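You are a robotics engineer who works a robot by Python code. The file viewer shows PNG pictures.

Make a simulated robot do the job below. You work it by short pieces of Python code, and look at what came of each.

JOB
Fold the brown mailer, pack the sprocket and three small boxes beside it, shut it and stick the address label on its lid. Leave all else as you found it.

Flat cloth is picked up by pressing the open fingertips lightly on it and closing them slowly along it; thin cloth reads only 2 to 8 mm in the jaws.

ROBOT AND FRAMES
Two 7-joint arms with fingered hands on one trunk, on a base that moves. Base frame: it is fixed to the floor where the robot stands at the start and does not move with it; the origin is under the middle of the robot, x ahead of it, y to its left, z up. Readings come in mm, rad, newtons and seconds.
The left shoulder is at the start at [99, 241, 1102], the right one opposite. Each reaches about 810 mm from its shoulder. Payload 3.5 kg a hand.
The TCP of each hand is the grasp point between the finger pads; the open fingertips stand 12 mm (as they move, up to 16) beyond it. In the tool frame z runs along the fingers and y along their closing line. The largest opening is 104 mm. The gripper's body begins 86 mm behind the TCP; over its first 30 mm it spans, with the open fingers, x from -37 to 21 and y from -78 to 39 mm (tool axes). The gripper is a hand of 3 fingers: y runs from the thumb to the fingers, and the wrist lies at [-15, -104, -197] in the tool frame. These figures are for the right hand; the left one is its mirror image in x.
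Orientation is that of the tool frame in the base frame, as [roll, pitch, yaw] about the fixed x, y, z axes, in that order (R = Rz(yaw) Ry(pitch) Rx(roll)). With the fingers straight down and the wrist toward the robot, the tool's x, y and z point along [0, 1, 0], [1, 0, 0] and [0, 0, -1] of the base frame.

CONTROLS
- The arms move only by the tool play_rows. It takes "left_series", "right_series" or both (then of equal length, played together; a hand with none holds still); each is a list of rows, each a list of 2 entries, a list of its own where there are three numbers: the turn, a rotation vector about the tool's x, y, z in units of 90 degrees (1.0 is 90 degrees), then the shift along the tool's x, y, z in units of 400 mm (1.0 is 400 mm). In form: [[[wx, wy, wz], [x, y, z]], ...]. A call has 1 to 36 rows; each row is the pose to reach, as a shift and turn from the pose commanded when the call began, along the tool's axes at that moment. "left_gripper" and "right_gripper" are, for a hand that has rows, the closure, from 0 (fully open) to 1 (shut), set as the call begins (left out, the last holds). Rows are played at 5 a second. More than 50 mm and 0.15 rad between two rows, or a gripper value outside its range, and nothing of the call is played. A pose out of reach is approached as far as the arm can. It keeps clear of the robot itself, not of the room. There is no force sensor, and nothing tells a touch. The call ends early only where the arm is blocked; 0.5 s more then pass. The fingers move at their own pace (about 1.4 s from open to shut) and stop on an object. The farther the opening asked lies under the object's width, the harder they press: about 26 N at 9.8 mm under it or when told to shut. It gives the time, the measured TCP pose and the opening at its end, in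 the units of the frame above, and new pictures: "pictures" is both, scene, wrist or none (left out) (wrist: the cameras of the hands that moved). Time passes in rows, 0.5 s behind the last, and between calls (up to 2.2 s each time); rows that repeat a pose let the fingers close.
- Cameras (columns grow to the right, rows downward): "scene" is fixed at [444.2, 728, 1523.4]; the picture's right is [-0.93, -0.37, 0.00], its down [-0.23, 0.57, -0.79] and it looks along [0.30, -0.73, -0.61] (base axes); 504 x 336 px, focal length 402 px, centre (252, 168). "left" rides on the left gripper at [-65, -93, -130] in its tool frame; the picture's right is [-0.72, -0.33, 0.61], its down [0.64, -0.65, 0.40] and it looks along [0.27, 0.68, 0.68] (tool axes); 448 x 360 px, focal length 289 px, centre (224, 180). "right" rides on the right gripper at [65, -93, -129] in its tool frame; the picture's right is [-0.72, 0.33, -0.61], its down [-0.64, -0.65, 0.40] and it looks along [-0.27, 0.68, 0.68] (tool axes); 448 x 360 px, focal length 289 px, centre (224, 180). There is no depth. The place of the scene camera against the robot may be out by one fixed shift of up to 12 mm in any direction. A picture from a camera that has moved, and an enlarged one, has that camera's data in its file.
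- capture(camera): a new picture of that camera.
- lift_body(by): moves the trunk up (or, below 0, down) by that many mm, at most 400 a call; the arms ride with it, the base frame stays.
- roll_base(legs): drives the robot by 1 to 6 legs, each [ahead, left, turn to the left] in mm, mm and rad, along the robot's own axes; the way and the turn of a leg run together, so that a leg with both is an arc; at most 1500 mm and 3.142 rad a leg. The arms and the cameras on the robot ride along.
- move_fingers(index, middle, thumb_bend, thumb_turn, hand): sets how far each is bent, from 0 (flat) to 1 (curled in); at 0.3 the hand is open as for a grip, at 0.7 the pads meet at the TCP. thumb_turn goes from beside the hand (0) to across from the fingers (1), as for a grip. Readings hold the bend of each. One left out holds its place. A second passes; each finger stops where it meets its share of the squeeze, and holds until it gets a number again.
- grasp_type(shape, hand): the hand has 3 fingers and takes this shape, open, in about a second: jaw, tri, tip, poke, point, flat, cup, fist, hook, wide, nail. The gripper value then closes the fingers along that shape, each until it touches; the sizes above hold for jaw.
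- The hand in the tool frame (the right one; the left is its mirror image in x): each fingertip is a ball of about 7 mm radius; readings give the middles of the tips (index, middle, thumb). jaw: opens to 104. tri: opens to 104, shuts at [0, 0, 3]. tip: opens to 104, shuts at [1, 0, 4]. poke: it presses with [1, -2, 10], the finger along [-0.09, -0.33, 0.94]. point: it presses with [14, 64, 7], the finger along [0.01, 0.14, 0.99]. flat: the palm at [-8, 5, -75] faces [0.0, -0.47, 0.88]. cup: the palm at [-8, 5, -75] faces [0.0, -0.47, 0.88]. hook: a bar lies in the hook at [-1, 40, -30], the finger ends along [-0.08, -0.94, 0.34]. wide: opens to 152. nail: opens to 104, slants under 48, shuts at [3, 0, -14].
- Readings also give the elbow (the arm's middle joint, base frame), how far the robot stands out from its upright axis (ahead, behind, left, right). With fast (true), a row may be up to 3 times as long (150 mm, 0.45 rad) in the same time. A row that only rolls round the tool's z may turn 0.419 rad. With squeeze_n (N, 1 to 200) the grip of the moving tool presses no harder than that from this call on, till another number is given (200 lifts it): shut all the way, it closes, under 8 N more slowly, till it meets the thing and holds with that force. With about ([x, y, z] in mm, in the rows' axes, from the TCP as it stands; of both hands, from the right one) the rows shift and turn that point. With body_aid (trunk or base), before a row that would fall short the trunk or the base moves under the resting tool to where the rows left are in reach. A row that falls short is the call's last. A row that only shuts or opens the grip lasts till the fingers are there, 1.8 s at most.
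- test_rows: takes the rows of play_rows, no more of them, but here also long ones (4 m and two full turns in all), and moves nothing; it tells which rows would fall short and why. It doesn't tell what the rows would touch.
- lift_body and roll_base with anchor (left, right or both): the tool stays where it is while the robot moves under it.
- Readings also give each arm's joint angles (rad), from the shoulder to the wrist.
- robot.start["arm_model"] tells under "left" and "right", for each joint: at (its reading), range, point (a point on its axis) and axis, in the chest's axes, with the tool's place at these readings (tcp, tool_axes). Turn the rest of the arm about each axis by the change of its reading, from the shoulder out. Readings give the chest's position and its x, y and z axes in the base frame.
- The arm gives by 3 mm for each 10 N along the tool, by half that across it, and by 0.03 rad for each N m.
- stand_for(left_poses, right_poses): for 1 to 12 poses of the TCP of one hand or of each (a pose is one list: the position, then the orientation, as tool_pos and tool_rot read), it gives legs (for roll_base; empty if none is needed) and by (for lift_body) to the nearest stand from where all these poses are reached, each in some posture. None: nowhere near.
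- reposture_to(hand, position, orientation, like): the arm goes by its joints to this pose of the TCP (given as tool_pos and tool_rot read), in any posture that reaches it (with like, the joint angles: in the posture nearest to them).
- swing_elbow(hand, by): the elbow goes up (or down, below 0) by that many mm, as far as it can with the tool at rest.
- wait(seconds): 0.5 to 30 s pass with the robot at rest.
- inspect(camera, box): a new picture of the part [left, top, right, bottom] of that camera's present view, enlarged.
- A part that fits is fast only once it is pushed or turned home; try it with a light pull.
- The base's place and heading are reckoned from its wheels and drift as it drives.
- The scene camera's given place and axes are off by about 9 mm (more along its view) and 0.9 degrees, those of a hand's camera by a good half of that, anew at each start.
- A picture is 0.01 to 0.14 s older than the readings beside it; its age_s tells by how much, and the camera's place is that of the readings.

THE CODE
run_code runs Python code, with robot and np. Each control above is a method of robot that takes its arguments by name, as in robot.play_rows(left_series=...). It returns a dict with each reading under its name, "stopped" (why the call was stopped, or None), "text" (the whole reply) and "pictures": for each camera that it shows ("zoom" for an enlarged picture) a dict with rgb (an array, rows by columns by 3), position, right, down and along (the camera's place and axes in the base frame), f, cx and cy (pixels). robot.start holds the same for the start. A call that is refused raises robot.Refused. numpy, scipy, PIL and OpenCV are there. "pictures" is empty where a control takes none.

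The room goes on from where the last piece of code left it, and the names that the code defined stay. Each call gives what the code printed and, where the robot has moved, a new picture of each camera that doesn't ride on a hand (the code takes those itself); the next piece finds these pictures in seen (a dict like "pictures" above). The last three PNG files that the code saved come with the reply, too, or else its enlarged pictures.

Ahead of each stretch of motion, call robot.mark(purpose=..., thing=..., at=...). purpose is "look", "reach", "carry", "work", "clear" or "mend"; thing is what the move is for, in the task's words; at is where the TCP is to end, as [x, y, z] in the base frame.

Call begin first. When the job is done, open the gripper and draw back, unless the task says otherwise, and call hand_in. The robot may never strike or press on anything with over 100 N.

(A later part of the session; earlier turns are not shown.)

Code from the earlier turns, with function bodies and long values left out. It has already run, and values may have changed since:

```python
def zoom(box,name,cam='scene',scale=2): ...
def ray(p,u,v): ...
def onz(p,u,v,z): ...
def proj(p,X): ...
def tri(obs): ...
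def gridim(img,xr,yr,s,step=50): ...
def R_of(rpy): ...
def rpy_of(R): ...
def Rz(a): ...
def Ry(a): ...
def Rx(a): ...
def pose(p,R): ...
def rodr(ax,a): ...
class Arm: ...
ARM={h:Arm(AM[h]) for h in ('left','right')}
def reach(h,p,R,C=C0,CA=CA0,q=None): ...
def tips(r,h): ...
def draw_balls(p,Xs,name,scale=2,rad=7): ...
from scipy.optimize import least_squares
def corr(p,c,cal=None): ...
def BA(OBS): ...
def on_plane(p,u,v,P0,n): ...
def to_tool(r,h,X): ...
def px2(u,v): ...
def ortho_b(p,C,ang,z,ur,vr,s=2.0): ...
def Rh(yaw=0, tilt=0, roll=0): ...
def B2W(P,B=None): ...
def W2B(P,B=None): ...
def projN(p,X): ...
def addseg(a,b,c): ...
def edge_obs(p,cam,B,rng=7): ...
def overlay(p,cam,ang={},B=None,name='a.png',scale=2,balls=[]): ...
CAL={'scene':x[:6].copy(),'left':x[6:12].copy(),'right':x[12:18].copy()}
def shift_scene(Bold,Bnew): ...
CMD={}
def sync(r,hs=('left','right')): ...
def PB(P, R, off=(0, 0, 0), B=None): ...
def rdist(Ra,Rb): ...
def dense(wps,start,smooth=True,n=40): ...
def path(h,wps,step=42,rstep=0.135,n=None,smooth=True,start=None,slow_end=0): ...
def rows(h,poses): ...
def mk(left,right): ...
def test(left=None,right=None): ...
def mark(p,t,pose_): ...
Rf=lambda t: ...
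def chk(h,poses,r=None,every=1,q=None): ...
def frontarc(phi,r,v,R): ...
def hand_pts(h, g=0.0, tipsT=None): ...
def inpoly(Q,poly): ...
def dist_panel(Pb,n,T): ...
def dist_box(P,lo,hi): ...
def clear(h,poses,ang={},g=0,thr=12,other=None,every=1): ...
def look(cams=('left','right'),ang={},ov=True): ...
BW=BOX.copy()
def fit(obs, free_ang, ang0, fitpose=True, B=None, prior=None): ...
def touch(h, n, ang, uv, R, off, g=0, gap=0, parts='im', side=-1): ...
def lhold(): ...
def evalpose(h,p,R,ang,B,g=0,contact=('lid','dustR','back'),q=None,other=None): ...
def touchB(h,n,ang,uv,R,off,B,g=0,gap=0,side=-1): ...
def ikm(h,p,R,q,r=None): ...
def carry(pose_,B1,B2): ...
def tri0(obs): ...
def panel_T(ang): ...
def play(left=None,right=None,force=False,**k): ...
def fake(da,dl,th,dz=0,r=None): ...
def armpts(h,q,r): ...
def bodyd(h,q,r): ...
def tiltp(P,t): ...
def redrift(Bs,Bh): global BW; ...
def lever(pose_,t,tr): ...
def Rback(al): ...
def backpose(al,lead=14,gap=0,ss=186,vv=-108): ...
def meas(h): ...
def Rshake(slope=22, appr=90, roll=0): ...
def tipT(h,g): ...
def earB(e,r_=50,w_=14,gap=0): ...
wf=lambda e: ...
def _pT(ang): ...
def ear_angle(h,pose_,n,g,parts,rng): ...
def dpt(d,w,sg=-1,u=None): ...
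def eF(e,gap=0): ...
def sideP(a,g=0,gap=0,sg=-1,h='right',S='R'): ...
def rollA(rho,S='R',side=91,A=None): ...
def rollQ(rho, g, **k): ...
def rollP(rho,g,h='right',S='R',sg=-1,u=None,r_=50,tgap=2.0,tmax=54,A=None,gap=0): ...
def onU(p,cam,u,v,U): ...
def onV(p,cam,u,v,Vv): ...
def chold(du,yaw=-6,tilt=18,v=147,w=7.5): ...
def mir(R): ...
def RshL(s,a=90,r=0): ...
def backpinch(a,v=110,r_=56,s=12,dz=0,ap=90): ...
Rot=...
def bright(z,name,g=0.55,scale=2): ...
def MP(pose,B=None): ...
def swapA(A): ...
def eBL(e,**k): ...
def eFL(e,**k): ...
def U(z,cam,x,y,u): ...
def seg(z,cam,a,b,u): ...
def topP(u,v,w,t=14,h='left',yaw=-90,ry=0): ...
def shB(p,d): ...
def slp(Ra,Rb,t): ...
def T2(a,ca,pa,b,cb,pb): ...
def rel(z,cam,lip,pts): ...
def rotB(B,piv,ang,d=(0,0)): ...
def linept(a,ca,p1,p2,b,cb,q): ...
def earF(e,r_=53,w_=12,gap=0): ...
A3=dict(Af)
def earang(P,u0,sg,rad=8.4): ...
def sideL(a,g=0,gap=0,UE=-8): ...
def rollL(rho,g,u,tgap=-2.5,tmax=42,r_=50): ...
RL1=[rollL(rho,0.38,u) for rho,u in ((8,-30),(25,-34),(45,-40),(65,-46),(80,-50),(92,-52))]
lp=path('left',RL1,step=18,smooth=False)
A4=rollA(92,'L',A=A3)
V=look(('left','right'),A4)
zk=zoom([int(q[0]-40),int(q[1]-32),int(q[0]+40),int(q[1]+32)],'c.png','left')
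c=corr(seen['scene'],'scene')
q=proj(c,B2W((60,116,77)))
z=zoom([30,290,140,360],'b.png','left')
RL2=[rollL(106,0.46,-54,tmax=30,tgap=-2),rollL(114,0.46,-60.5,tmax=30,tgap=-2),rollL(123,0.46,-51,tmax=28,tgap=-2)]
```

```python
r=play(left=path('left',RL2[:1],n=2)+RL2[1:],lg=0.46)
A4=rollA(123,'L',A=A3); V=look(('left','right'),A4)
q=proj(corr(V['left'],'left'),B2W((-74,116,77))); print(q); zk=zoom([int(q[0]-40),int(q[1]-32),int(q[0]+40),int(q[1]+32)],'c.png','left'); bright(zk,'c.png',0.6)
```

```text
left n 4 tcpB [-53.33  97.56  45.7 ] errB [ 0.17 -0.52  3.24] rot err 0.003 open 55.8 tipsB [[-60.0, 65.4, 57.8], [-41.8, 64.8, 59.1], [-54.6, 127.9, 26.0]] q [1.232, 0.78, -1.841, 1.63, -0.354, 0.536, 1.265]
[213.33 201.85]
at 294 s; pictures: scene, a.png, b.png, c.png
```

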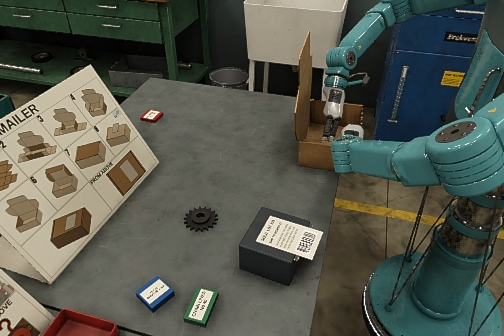

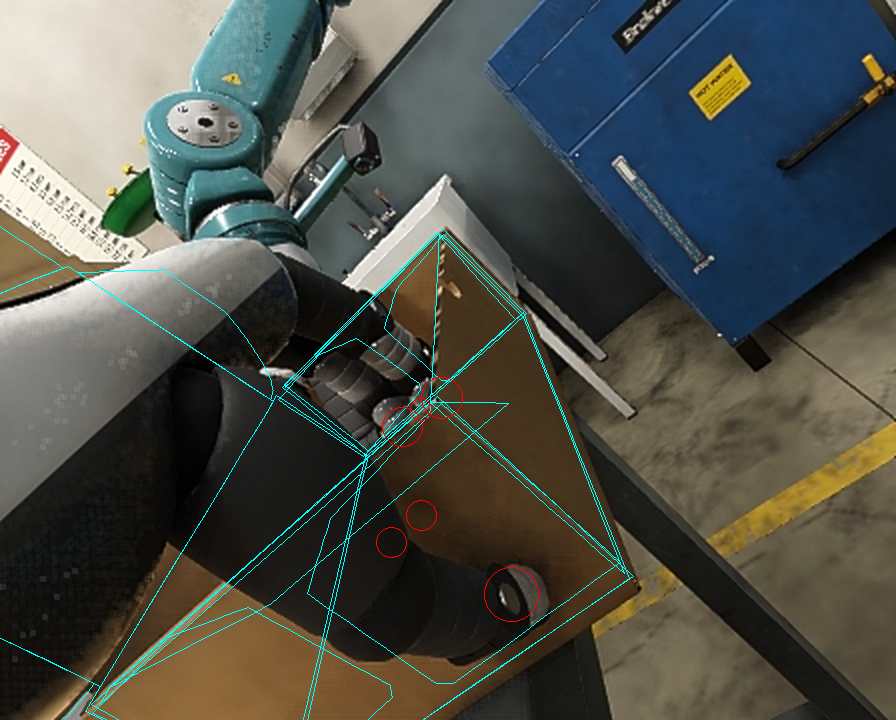

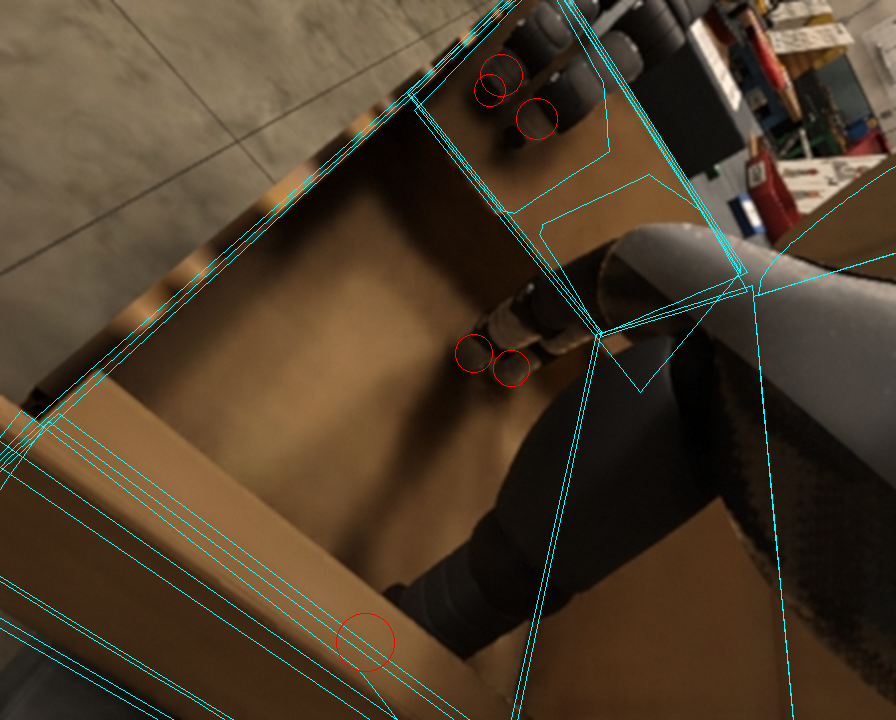

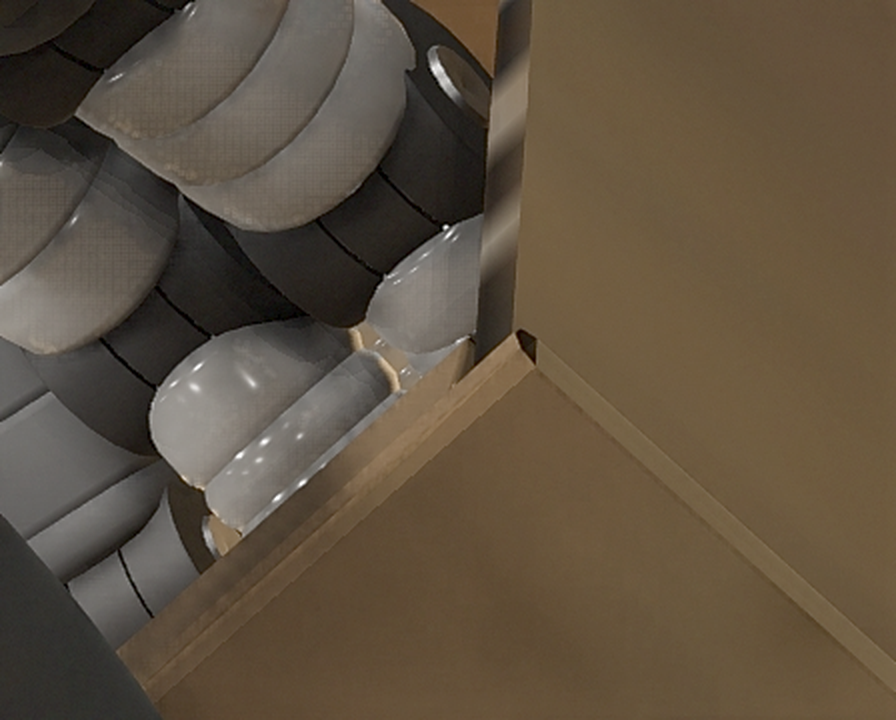

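```python
seg(zk,'left',(452,388),(467,337),-73.5)
Q1=rollL(137,0.55,-46,tmax=22,tgap=-1.5); Q2=rollL(152,0.66,-44,tmax=10,tgap=-1.5); Q3=PB((-44,116,28),Rh(-90,4))
mark('work','brown mailer: left roll-over',Q3)
r=play(left=path('left',[Q1]),lg=0.55)
r=play(left=path('left',[Q2],n=2),lg=0.66)
assert r['left_opening']<39
r=play(left=path('left',[Q3],n=3),lg=1.0,squeeze_n=12)
A4=rollA(179,'L',A=A3); V=look(('left','right'),A4); z=zoom([200,40,310,150],'c.png','right'); bright(z,'c.png',0.5)
```

```text
[119.9  78.6] [114.   77.9] len 5.9 ang -96.6
 rho 137 tilt 22 F [-46. -72.  45.] T [ -49. -129.   23.]
 rho 152 tilt 10 F [-44. -82.  36.] T [ -47. -131.   28.]
left n 1 tcpB [-47.42 101.12  38.2 ] errB [ 1.08 -0.35  1.01] rot err 0.007 open 50.2 tipsB [[-53.0, 70.1, 46.6], [-36.3, 69.3, 47.2], [-47.4, 129.5, 23.2]] q [1.337, 0.742, -1.951, 1.639, -0.419, 0.475, 1.375]
left n 2 tcpB [-46.97 106.71  35.6 ] errB [-0.47  0.3   0.25] rot err 0.006 open 34.7 tipsB [[-52.2, 82.9, 35.2], [-36.2, 82.6, 35.9], [-47.5, 129.4, 28.8]] q [1.6, 0.618, -2.236, 1.71, -0.511, 0.33, 1.639]
left n 3 tcpB [-46.41 113.1   33.  ] errB [-2.41 -2.9   5.  ] rot err 0.010 open 25.3 tipsB [[-53.6, 93.4, 30.6], [-35.3, 93.1, 31.2], [-47.4, 129.0, 29.7]] q [1.705, 0.532, -2.363, 1.724, -0.527, 0.283, 1.735]
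at 300 s; pictures: scene, a.png, b.png, c.png
```

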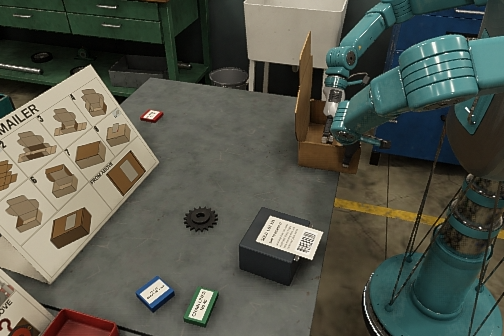

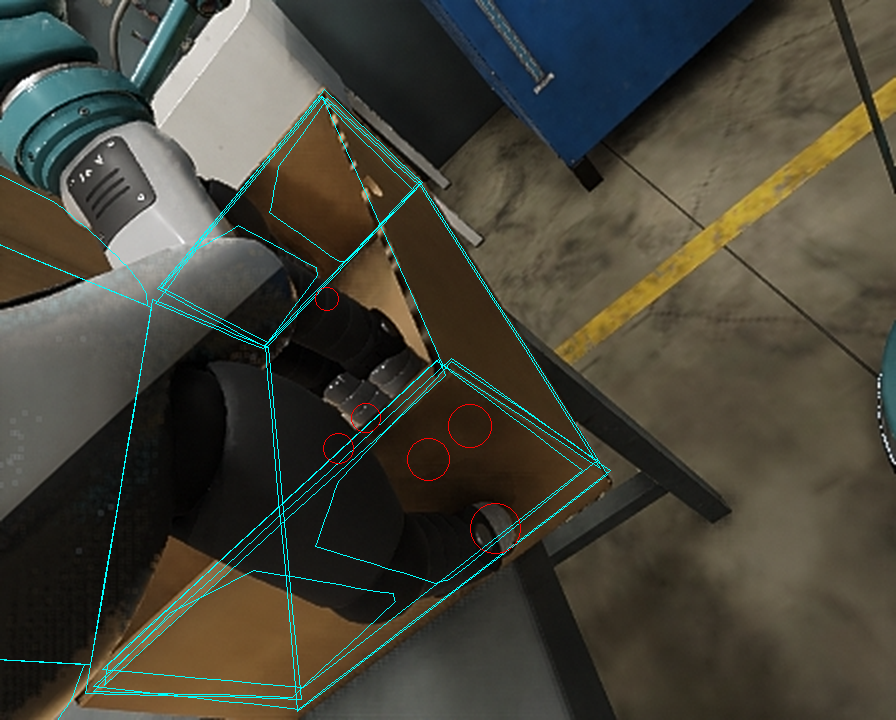

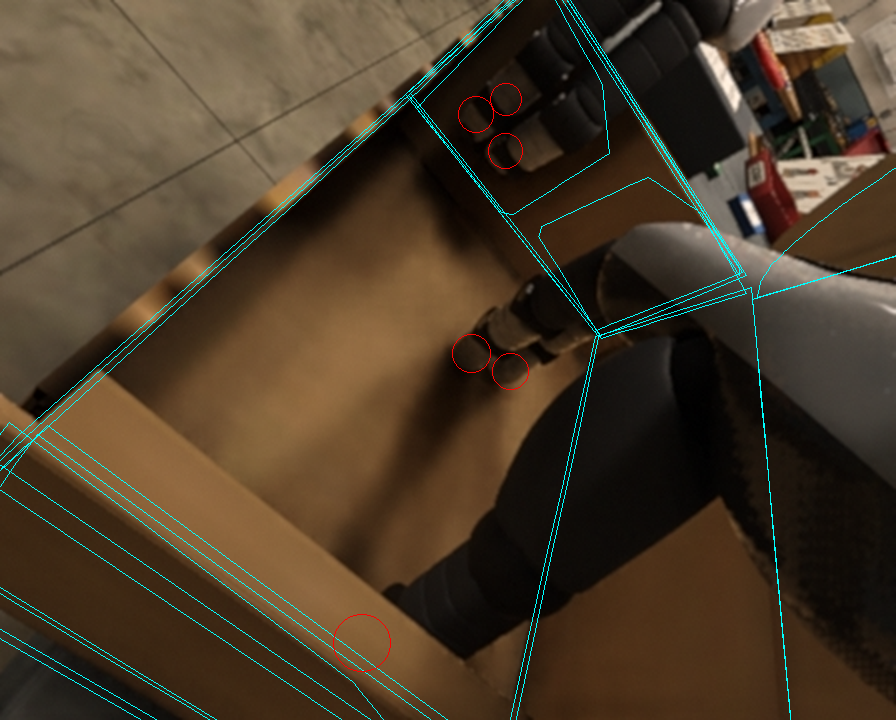

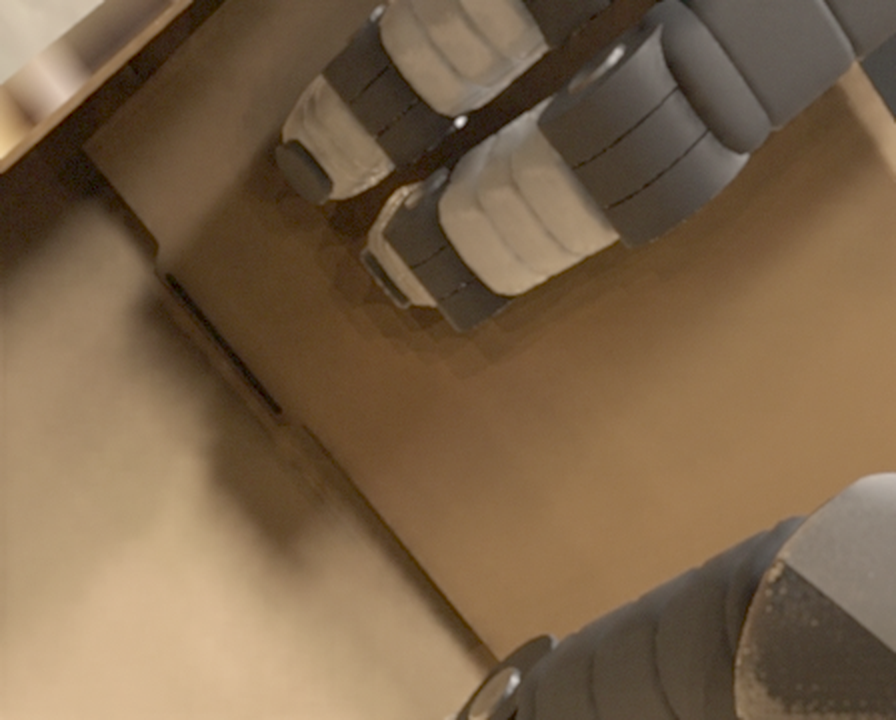

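```python
Q4=PB((-44,115.5,33),Rh(-90,4))
r=play(left=path('left',[Q4],n=3),lg=1.0,squeeze_n=200)
z=zoom([200,40,310,150],'c.png','right'); bright(z,'c.png',0.5)
V=look(('left',),A4,ov=False); q=proj(corr(V['left'],'left'),B2W((-74,116,77))); zk=zoom([int(q[0]-40),int(q[1]-32),int(q[0]+40),int(q[1]+32)],'b.png','left'); bright(zk,'b.png',0.6)
```

```text
left n 3 tcpB [-44.81 112.96  32.7 ] errB [-0.81 -2.54 -0.3 ] rot err 0.003 open 20.9 tipsB [[-51.3, 97.5, 29.9], [-34.7, 97.2, 32.2], [-43.5, 128.4, 29.7]] q [1.716, 0.527, -2.37, 1.728, -0.525, 0.281, 1.742]
at 306 s; pictures: scene, c.png, a.png, b.png
```

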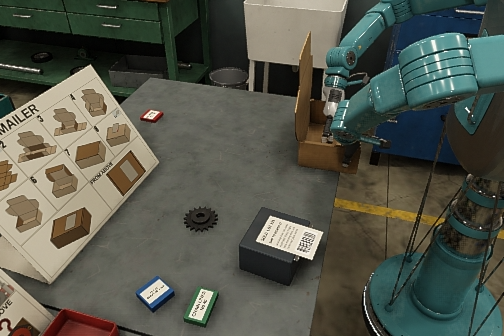

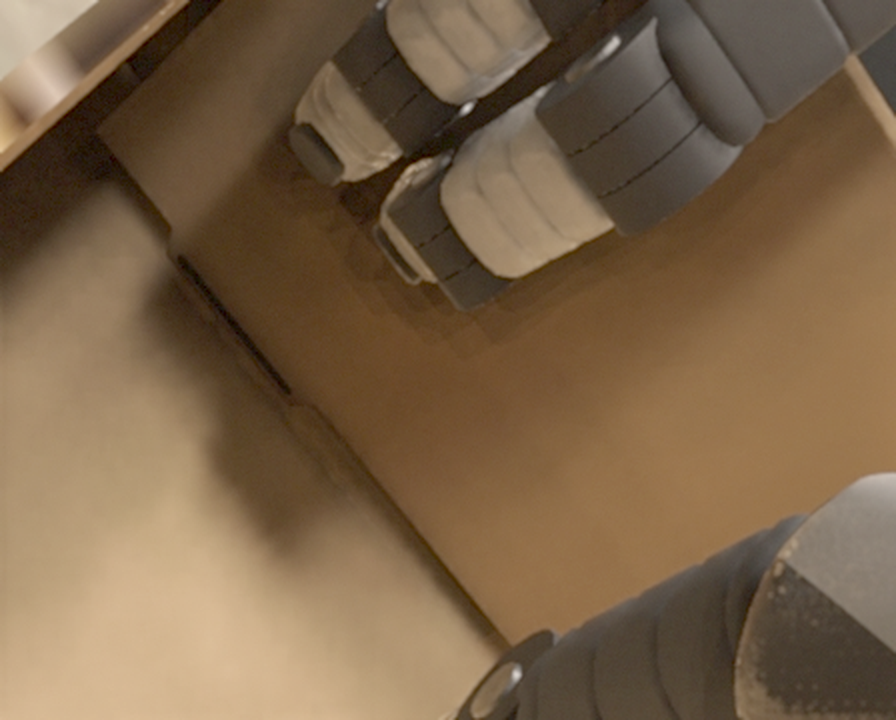

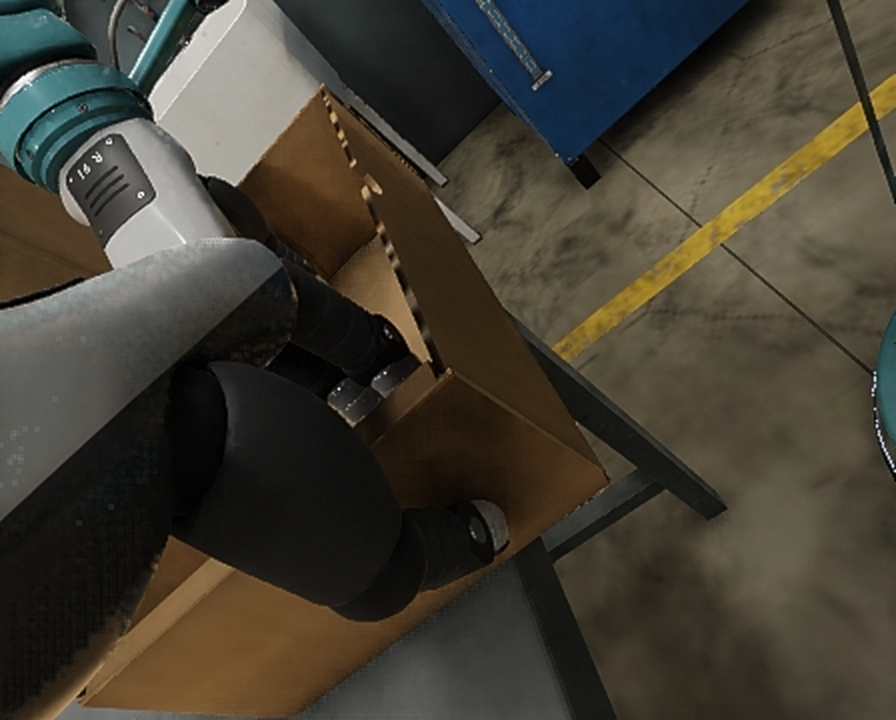

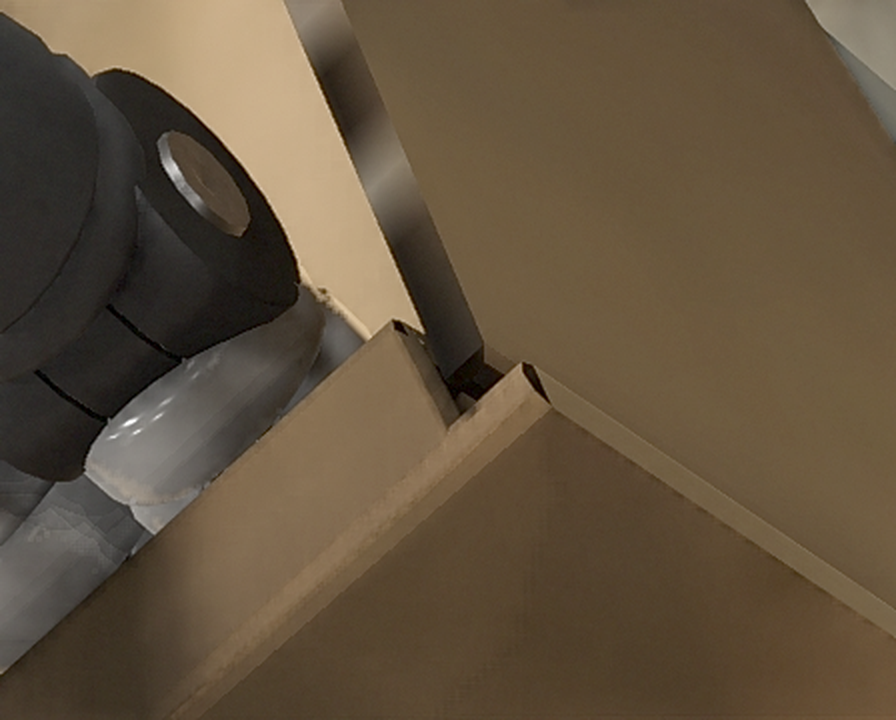

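```python
r=robot.capture(camera='right'); print(r.keys()); 
r=robot.wait(seconds=0.5); last=r; print(r['left_opening'],W2B(tips(r,'left')).round(1).tolist(),W2B(meas('left')[0])-W2B(CMD['left'][0]))
z=zoom([200,40,310,150],'c.png','right'); bright(z,'c.png',0.5)
seg(zk,'left',(447,430),(396,325),-73.5)
```

```text
dict_keys(['stopped', 'text', 'taken', 'pictures'])
8.4 [[-50.6, 108.3, 30.2], [-35.6, 109.1, 32.4], [-44.3, 128.5, 29.7]] [-1.51  1.51 -0.2 ]
[120.8  78.4] [114.2  79. ] len 6.6 ang -85.0
at 309 s; pictures: scene, c.png
```

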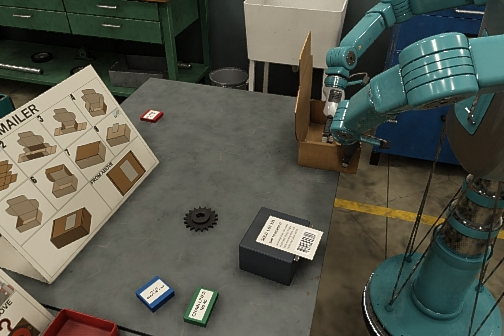

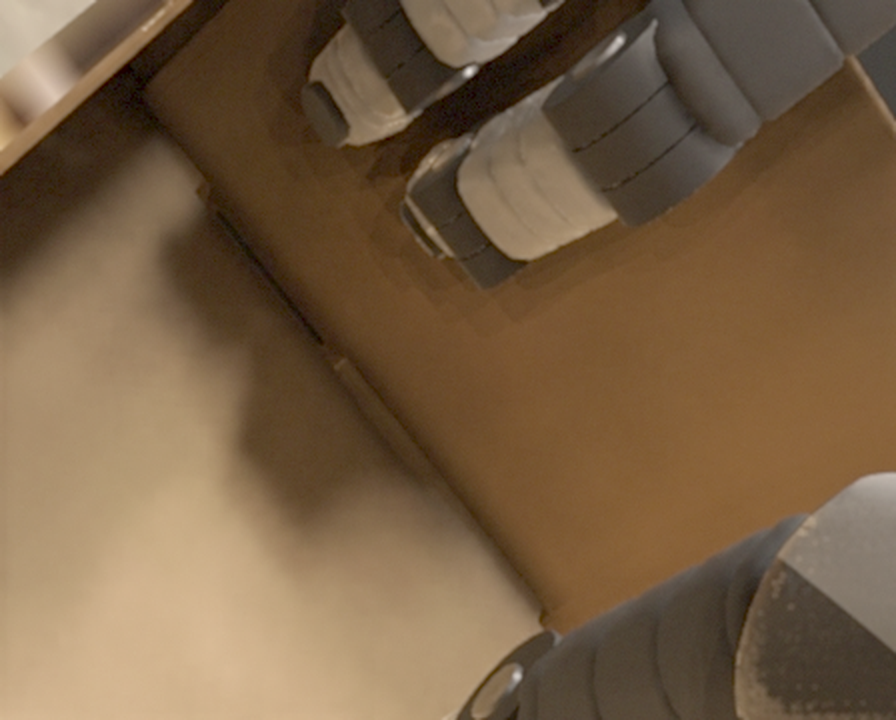

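```python
V=look(('left','right'),A4,ov=False); q=proj(corr(V['left'],'left'),B2W((-74,116,77))); zk=zoom([int(q[0]-40),int(q[1]-32),int(q[0]+40),int(q[1]+32)],'b.png','left'); bright(zk,'b.png',0.6)
zt=zoom([218,62,262,104],'c.png','right'); bright(zt,'c.png',0.5)
c=corr(seen['scene'],'scene'); q=proj(c,B2W((40,-111,0))); z=zoom([int(q[0]-20),int(q[1]-14),int(q[0]+20),int(q[1]+12)],'a.png'); bright(z,'a.png',0.5)
```

```text
at 315 s; pictures: b.png, c.png, a.png
```

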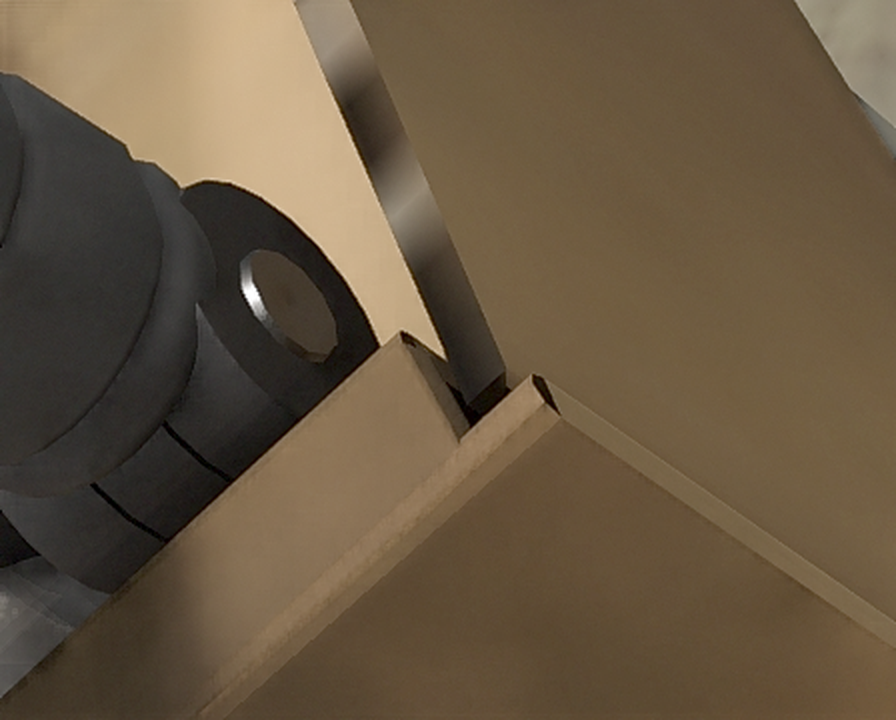

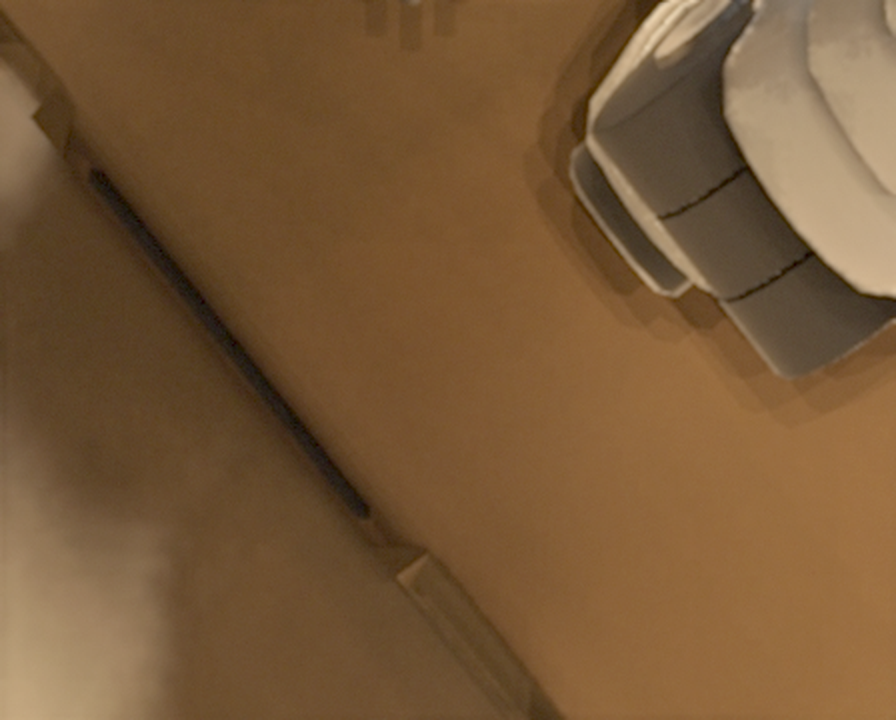

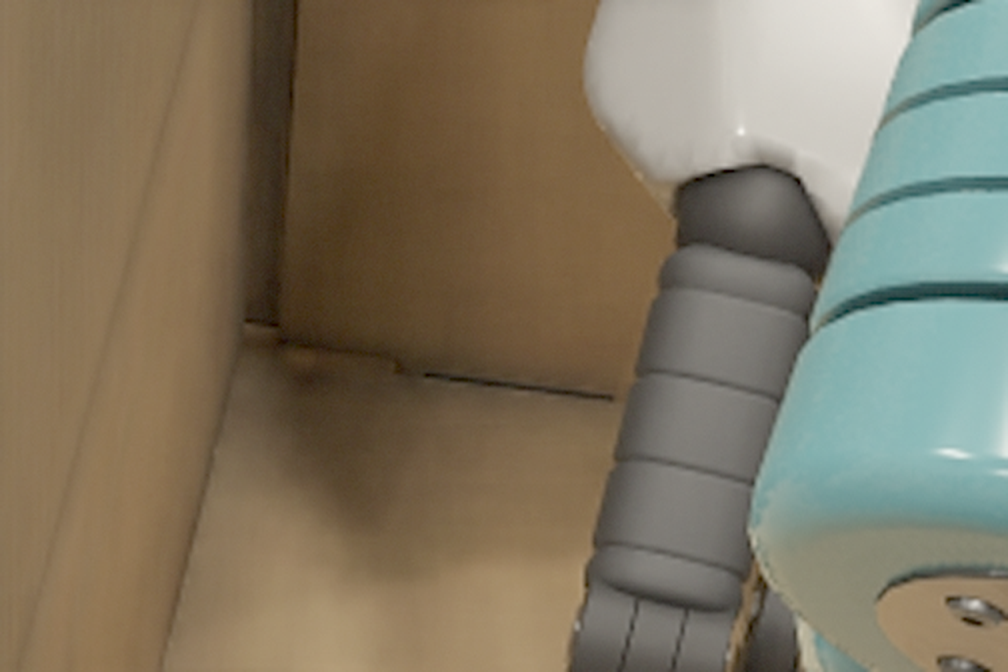

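```python
print(CAL)
zR=zoom([132,102,172,130],'a.png'); zS=zoom([176,200,226,238],'b.png'); zB=zoom([126,268,230,332],'c.png')
```

```text
{'scene': array([-2.46,  6.05,  5.34, -0.11,  0.4 , -0.  ]), 'left': array([-0.5 , -4.61, -4.54,  0.  , -0.04,  0.49]), 'right': array([ -2.  ,   1.72, -11.11,   0.17,  -0.04,  -0.04])}
at 318 s; pictures: a.png, b.png, c.png
```

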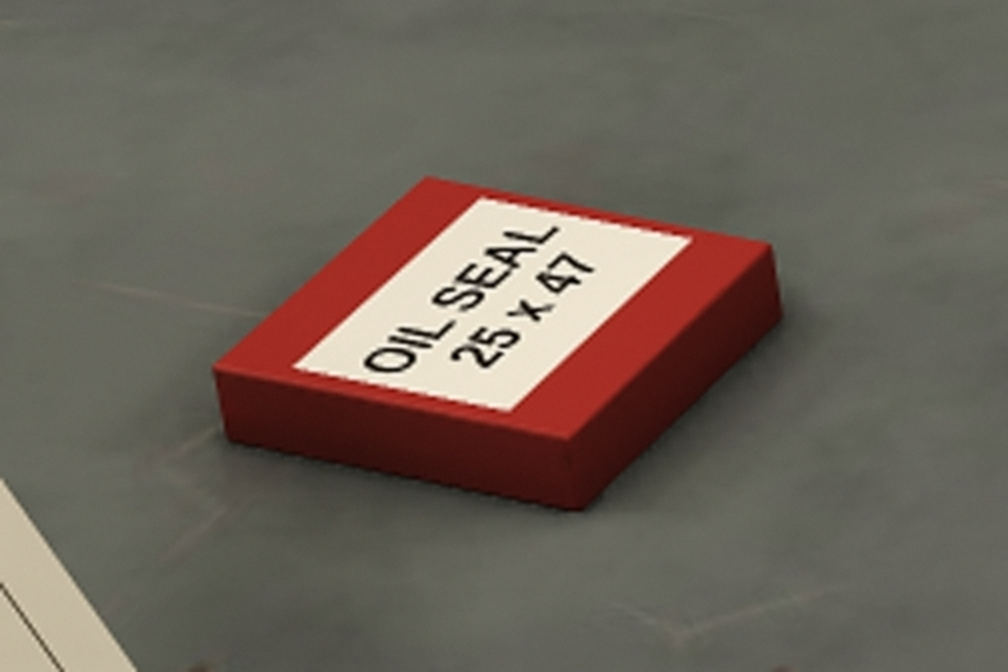

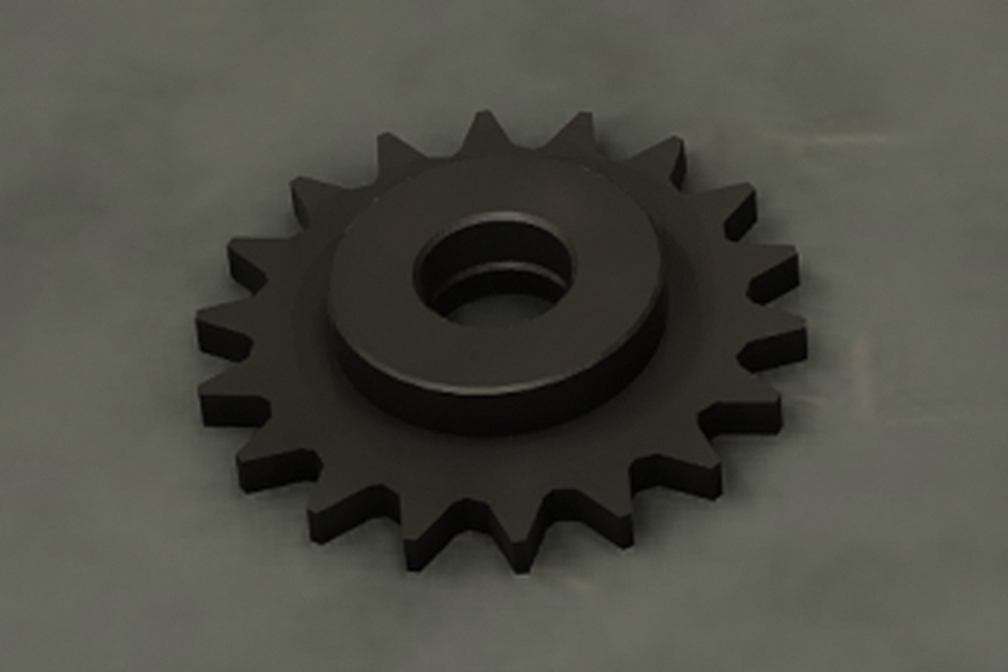

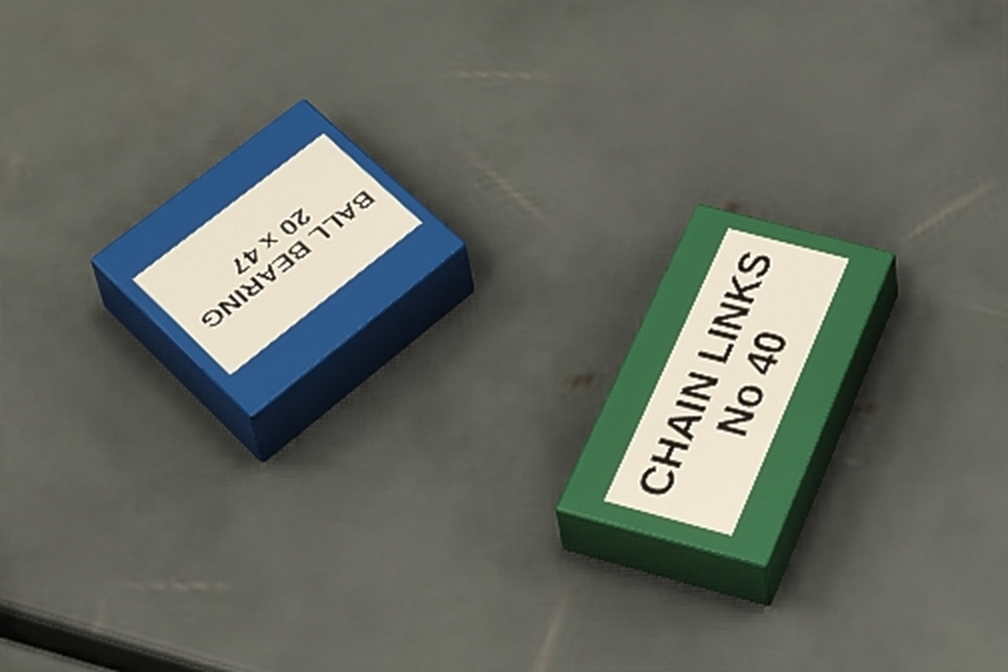

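```python
ZT=850.1
def fitbox(views,x0,fix=None):
    # views: (pic,cam,[(px,py,sx,sy,top)])
    def f(x):
        r=[]
        if fix is not None: x=np.r_[x[:3],fix]
        for z,cam,pts in views:
            c=corr(z,cam)
            for px,py,sx,sy,t in pts:
                X=np.array([x[0],x[1],ZT])+Rz(x[2])@np.array([sx*x[3]/2,sy*x[4]/2,t*x[5]]); o,d=ray(c,px/2,py/2); e=(X-o)-d*((X-o)@d); r+=[e@c['right'],e@c['down']]
        return r
    s=least_squares(f,x0 if fix is None else x0[:3]); x=s.x if fix is None else np.r_[s.x,fix]; print(x.round(1),'res',np.abs(s.fun).max().round(2)); return x
RED=fitbox([(zR,'scene',[(427,177,1,-1,1),(773,243,-1,-1,1),(570,438,-1,1,1),(213,368,1,1,1),(582,511,-1,1,0),(229,441,1,1,0),(783,316,-1,-1,0)])],[1165,-205,0,55,60,15])
BLU=fitbox([(zB,'scene',[(304,99,1,-1,1),(466,245,-1,-1,1),(252,417,-1,1,1),(91,261,1,1,1),(263,462,-1,1,0),(474,291,-1,-1,0),(103,305,1,1,0)])],[785,365,-30,50,60,20])
GRN=fitbox([(zB,'scene',[(698,205,1,-1,1),(896,254,-1,-1,1),(767,568,-1,1,1),(555,510,1,1,1),(771,606,-1,1,0),(563,548,1,1,0),(899,295,-1,-1,0)])],[690,355,0,45,80,15])
c=corr(zS,'scene')
def circ(pts,z):
    P=np.array([onz(c,p[0]/2,p[1]/2,z) for p in pts])[:,:2]; A=np.c_[2*P,np.ones(len(P))]; s=np.linalg.lstsq(A,(P**2).sum(1),rcond=None)[0]; return s[:2].round(1),(2*np.sqrt(s[2]+s[:2]@s[:2])).round(1)
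bot=[(200,348),(204,424),(243,492),(314,541),(415,572),(522,573),(627,547),(717,499),(779,433),(806,359)]
top=[(197,312),(200,389),(238,456),(310,505),(413,539),(522,542),(628,513),(717,465),(778,398),(805,320),(794,247),(750,184),(678,137),(586,112),(486,111),(385,133),(296,179),(232,240)]
hub=[(329,285),(345,335),(400,377),(490,392),(590,366),(645,320),(663,265),(375,200),(610,180)]
print('bottom',circ(bot,ZT))
for h in (5,6,7,8): print('top',h,circ(top,ZT+h))
for h in (13,14,15,16): print('hub',h,circ(hub,ZT+h))
```

```text
[1152.  -189.7    2.4   52.9   53.3   11.1] res 0.18
[782.4 372.6 -20.5  51.2  51.2  14.7] res 0.17
[688.6 363.7   5.6  41.5  69.1  12.9] res 0.18
bottom (array([796.3, 159.3]), np.float64(79.4))
top 5 (array([796.7, 158.4]), np.float64(79.3))
top 6 (array([796.1, 159.3]), np.float64(79.2))
top 7 (array([795.6, 160.1]), np.float64(79.1))
top 8 (array([795.1, 161. ]), np.float64(79.0))
hub 13 (array([796.9, 158. ]), np.float64(43.3))
hub 14 (array([796.4, 158.9]), np.float64(43.2))
hub 15 (array([795.8, 159.8]), np.float64(43.2))
hub 16 (array([795.3, 160.6]), np.float64(43.1))
at 318 s; pictures: none, as the robot has not moved
```

```python
SPR=np.array([796.2,159.2])
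for h in ('left','right'):
    P=armpts(h,last[h+'_joint angles'],last); x,y,th=last['robot x, y, heading']; print(h,((P-[x,y,0])@Rz(np.degrees(th))).round().tolist()); print(ARM[h].rng)
print(robot.start['chest position'],robot.start['chest axes'],robot.start['trunk travel left (down, up)'],robot.start['stands out']); print(last['text'])
```

```text
left [[45.0, 179.0, 1273.0], [46.0, 246.0, 1273.0], [124.0, 292.0, 1278.0], [317.0, 381.0, 1271.0], [366.0, 332.0, 1207.0], [415.0, 206.0, 1076.0], [414.0, 170.0, 1034.0]]
[[-1.15  2.97]
 [-0.4   2.57]
 [-2.57  2.57]
 [ 0.03  2.51]
 [-2.86  2.86]
 [-2.01  2.01]
 [-3.    3.  ]]
right [[44.0, -168.0, 1273.0], [44.0, -235.0, 1273.0], [112.0, -285.0, 1242.0], [286.0, -378.0, 1160.0], [349.0, -322.0, 1121.0], [439.0, -167.0, 1058.0], [445.0, -134.0, 1015.0]]
[[-1.15  2.97]
 [-0.4   2.57]
 [-2.57  2.57]
 [ 0.03  2.51]
 [-2.86  2.86]
 [-2.01  2.01]
 [-3.    3.  ]]
[79.6, 0.6, 1105.4] [[0.9752, 0.0, -0.2213], [0.0, 1.0, 0.0], [0.2213, 0.0, 0.9752]] [-200.0, 554.0] [571.0, 240.0, 543.0, 475.0]
clock: 308.7
left_tool_pos: [523.6, -143.3, 885.6]
left_tool_rot: [3.076, -0.001, 0.151]
left_opening: 8.4
left_shape: jaw
left_bend: [0.7, 0.7, 0.66, 1.0]
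left_fingertips: [[-5.1, 8.5, 3.2], [9.9, 7.9, 0.9], [1.2, -11.7, 2.3]]
left_joint angles: [1.719, 0.531, -2.377, 1.728, -0.527, 0.283, 1.742]
left_elbow: [395.9, 130.1, 1271.0]
right_tool_pos: [602.3, -280.7, 862.3]
right_tool_rot: [3.124, 0.113, -2.993]
right_opening: 91.2
right_shape: jaw
right_bend: [0.35, 0.3, 0.38, 0.97]
right_fingertips: [[6.4, 52.0, 4.9], [-11.2, 59.0, 3.8], [2.0, -55.2, 1.0]]
right_joint angles: [1.227, 0.583, -1.681, 1.55, -1.555, 0.627, 2.367]
right_elbow: [497.5, -620.5, 1160.6]
trunk travel left (down, up): [-370.0, 385.0]
robot x, y, heading: [148.8, -300.0, 0.176]
stands out: [499.0, 240.0, 453.0, 450.0]
chest position: [172.1, -290.1, 1274.2]
chest axes: [[0.9823, 0.1706, -0.0778], [-0.1711, 0.9853, -0.0005], [0.0766, 0.0138, 0.997]]
at 318 s; pictures: none, as the robot has not moved
```

```python
def stand(x,y,th,lift):
    k=lift/170; ch=np.array([79.6+(25-79.6)*k,0,1105.4+169*k]); pit=12.8+(4.4-12.8)*k
    f=dict(last); f['chest position']=np.array([x,y,0])+Rz(th)@ch; f['chest axes']=(Rz(th)@Ry(pit)).T; f['robot x, y, heading']=[x,y,np.radians(th)]; return f
def armclear(h,q,r,B,ang,pan=('lid','tuck','dustL','dustR')):
    P=armpts(h,q,r); S=np.vstack([np.linspace(P[1],P[3],10),np.linspace(P[3],P[5],10)]); T=panel_T(ang); Sb=W2B(S,B)
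    return min(dist_panel(Sb,n,T).min() for n in pan)-60
def BT(u,v,yaw=0): p=B2W((u,v,0),BW); return np.array([p[0],p[1],BW[2]+yaw,BW[3]])
A5=dict(front=90,back=84,earBL=90,earFL=90,earBR=90,earFR=90,sideL=90,sideR=90,stripL=85,stripR=83,rollL=95,rollR=97)
BF=BT(-15,85); print(BF)
GR=(np.array([RED[0],RED[1],ZT+11]),Rh(RED[2],0)); GRu=(GR[0]+[0,0,70],GR[1])
q0=np.array([0.9,0.3,-0.6,1.0,0.3,0.3,0.3])
for x,y,th,l in [(300,-330,60,0),(300,-380,60,0),(300,-380,45,0),(300,-380,60,80),(300,-330,45,80),(300,-300,40,80),(300,-330,60,170),(270,-330,50,0),(310,-420,55,0),(310,-350,30,-100)]:
    f=stand(x,y,th,l); q,m=ikm('right',*GR,q0,f); P=armpts('right',q,f); print((x,y,th,l),'m %.2f'%m,'d %.0f'%np.linalg.norm(P[5]-P[1]),'lid %.0f'%armclear('right',q,f,BF,A5),'elb',P[3].round(),q.round(2))
def pr6(p): return [float(a) for a in p[0]]+[float(a) for a in Rot.from_matrix(p[1]).as_euler('xyz')]
print(robot.stand_for(right_poses=[pr6(GR),pr6(GRu)])['text'])
```

```text
[641.6  -96.72   5.47 852.8 ]
(300, -330, 60, 0) m 0.53 d 516 lid 12 elb [ 817. -324.  950.] [ 0.93  0.72  0.29  1.17  0.07 -1.48  0.4 ]
(300, -380, 60, 0) m 0.58 d 533 lid 26 elb [ 814. -330.  963.] [ 1.08  0.61  0.25  1.03 -0.07 -1.43  0.41]
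(300, -380, 45, 0) m 0.44 d 577 lid 34 elb [ 803. -342. 1039.] [ 1.48  0.29  0.04  0.47 -0.24 -1.17  0.5 ]
(300, -380, 60, 80) m 0.65 d 566 lid 17 elb [ 795. -328. 1049.] [ 1.07  0.54  0.31  0.69 -0.21 -1.11  0.45]
(300, -330, 45, 80) m -1.00 d 581 lid 59 elb [ 796. -326. 1137.] [ 1.47  0.35  0.14  0.06 -0.35 -0.8   0.52]
(300, -300, 40, 80) m -1.00 d 582 lid 47 elb [ 786. -321. 1129.] [ 1.44  0.29  0.05  0.12 -0.25 -0.82  0.48]
(300, -330, 60, 170) m -1.00 d 581 lid 50 elb [ 784. -312. 1139.] [ 0.99  0.55  0.53  0.37 -0.36 -0.77  0.41]
(270, -330, 50, 0) m 0.62 d 568 lid 7 elb [ 794. -318. 1015.] [ 1.35  0.53  0.03  0.65 -0.04 -1.23  0.4 ]
(310, -420, 55, 0) m 0.67 d 555 lid 42 elb [ 812. -343.  990.] [ 1.28  0.42  0.19  0.82 -0.25 -1.34  0.46]
(310, -350, 30, -100) m 0.29 d 582 lid 42 elb [ 809. -347. 1012.] [ 1.83  0.03 -0.15  0.32 -0.15 -1.27  0.5 ]
legs: [[300.0, 225.0, 0.0], [0.0, 0.0, 1.047]]
by: -100.0
at 320 s; pictures: scene
```

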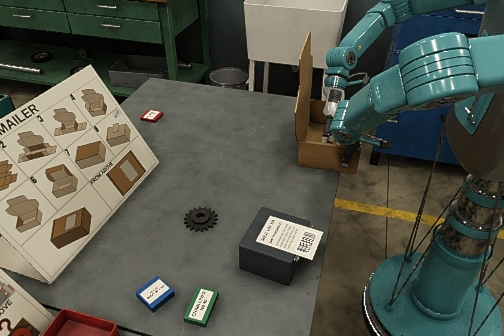

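```python
def Wp(x,y,z,R): return (np.array([x,y,z],float),R)
def PT(P,R,off=(0,0,0)): return PB(P,R,off,BW)
def keyposes(BF):
    L={'spr':Wp(*SPR,ZT+16,Rh(-10,0)),'blu':Wp(*BLU[:2],ZT+11,Rh(BLU[2],0)),'grn':Wp(*GRN[:2],ZT+11,Ry(-6)@Rh(GRN[2]-90,0)),
       'pS':PB((31,45,16),Rh(-70,0),B=BF),'pSu':PB((20,45,110),Rh(-70,0),B=BF),'pB':PB((-27,-50,11),Rh(-88,0),B=BF),'pBu':PB((-27,-50,110),Rh(-88,0),B=BF),'pG':PB((-35,45,11),Ry(-6)@Rh(-90,0),B=BF),
       'flap':PB((60,160,150),RshL(24,88,12),B=BF),'flap2':PB((10,100,150),RshL(24,100,12),B=BF),'hold':PB((-76,30,50),Rh(0,0),B=BF),
       'lab':PT((-100,394,73),Rh(-7,75)),'labP':PB((-48,0,95),Rh(0,65),B=BF)}
    Rr={'pR':PB((36,-52,11),Rh(82,0),B=BF),'pRu':PB((25,-52,110),Rh(82,0),B=BF),'flap':PB((60,-160,150),Rshake(24,88,12),B=BF),'hold':PB((-76,-30,50),Rh(0,0),B=BF),
       'tuck':PB((85,-60,255),Rh(20,55),B=BF),'cl':PB((-55,-50,130),Rh(20,50),B=BF),'cl2':PB((-75,-50,70),Rh(20,30),B=BF),'press':PB((30,0,85),Rh(60,0),B=BF)}
    return L,Rr
seeds=[np.array(s) for s in ([0.9,0.6,-1.0,1.5,1.3,-0.9,-0.5],[1.2,0.7,-1.7,1.6,-0.4,0.5,1.2],[0.5,0.7,-0.9,1.5,2.0,-0.3,0.2],[0.6,0.5,-0.5,1.2,0,0.5,0],[1.2,0.7,-1.5,1.5,-1.2,0.8,2.0],[0.3,0.6,-0.8,1.5,0.7,1.0,0])]
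def best(h,p,f):
    b=(-1,0,None)
    for s in seeds:
        q,m=ikm(h,*p,s,f)
        if m>b[0]: b=(m,bodyd(h,q,f),q)
        if m>0.45: break
    return b
KL,KR=keyposes(BF)
for c_ in [(170,-60,12,170),(170,-60,12,60),(200,-30,12,170),(150,-30,15,60),(130,-60,15,0),(220,-20,5,170)]:
    f=stand(*c_); print(c_); 
    for h,K in (('left',KL),('right',KR)): print('  ',h[0],' '.join('%s %.1f/%.0f'%((k,)+best(h,p,f)[:2]) for k,p in K.items()))
```

```text
(170, -60, 12, 170)
   l spr 0.5/391 blu -1.0/0 grn -1.0/0 pS 0.5/394 pSu 0.5/398 pB 0.2/339 pBu 0.3/375 pG 0.5/375 flap 0.9/427 flap2 0.8/410 hold 0.4/287 lab 0.7/299 labP 0.3/188
   r pR 1.0/476 pRu 0.9/498 flap 0.8/520 hold 0.2/312 tuck 0.3/418 cl 0.2/305 cl2 0.2/201 press 0.7/467
(170, -60, 12, 60)
   l spr 0.7/462 blu 0.8/503 grn 0.5/512 pS 0.5/427 pSu 0.5/438 pB 0.3/409 pBu 0.3/414 pG 0.6/412 flap 0.5/461 flap2 0.5/440 hold 0.3/288 lab 0.3/317 labP 0.3/199
   r pR 0.7/517 pRu 0.6/524 flap 0.5/549 hold -1.0/0 tuck 0.0/418 cl -1.0/0 cl2 -1.0/0 press 0.5/485
(200, -30, 12, 170)
   l spr 0.6/396 blu 0.4/453 grn 0.2/448 pS 0.4/389 pSu 0.5/384 pB 0.2/319 pBu 0.2/363 pG 0.5/356 flap 0.7/403 flap2 0.7/383 hold 0.3/259 lab 0.6/265 labP 0.2/156
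   r pR 0.9/489 pRu 0.7/502 flap 0.6/528 hold 0.1/296 tuck 0.2/408 cl 0.1/305 cl2 0.1/227 press 0.6/462
(150, -30, 15, 60)
   l spr 0.5/434 blu 0.6/480 grn 0.5/491 pS 0.4/423 pSu 0.4/433 pB 0.1/372 pBu 0.1/385 pG 0.5/411 flap 0.7/444 flap2 0.7/427 hold 0.2/309 lab 0.3/300 labP 0.2/210
   r pR 0.8/532 pRu 0.6/540 flap 0.6/541 hold -1.0/0 tuck 0.1/450 cl -1.0/0 cl2 -1.0/0 press 0.5/508
(130, -60, 15, 0)
   l spr 0.5/468 blu 0.5/503 grn 0.4/514 pS 0.5/458 pSu 0.5/461 pB 0.2/416 pBu 0.2/416 pG 0.5/438 flap 0.7/484 flap2 0.6/467 hold 0.3/328 lab 0.1/336 labP 0.2/239
   r pR 0.7/543 pRu 0.6/550 flap 0.5/553 hold -1.0/0 tuck 0.1/454 cl -1.0/0 cl2 -1.0/0 press 0.5/521
(220, -20, 5, 170)
   l spr 0.8/423 blu 1.0/481 grn 0.7/492 pS 0.6/377 pSu 0.6/390 pB 0.4/350 pBu 0.4/373 pG 0.7/356 flap 0.5/399 flap2 0.5/377 hold 0.2/243 lab 0.5/249 labP 0.3/144
   r pR 1.0/474 pRu 0.7/488 flap 0.8/517 hold 0.1/283 tuck 0.2/397 cl 0.1/300 cl2 0.1/237 press 0.6/447
at 320 s; pictures: none, as the robot has not moved
```

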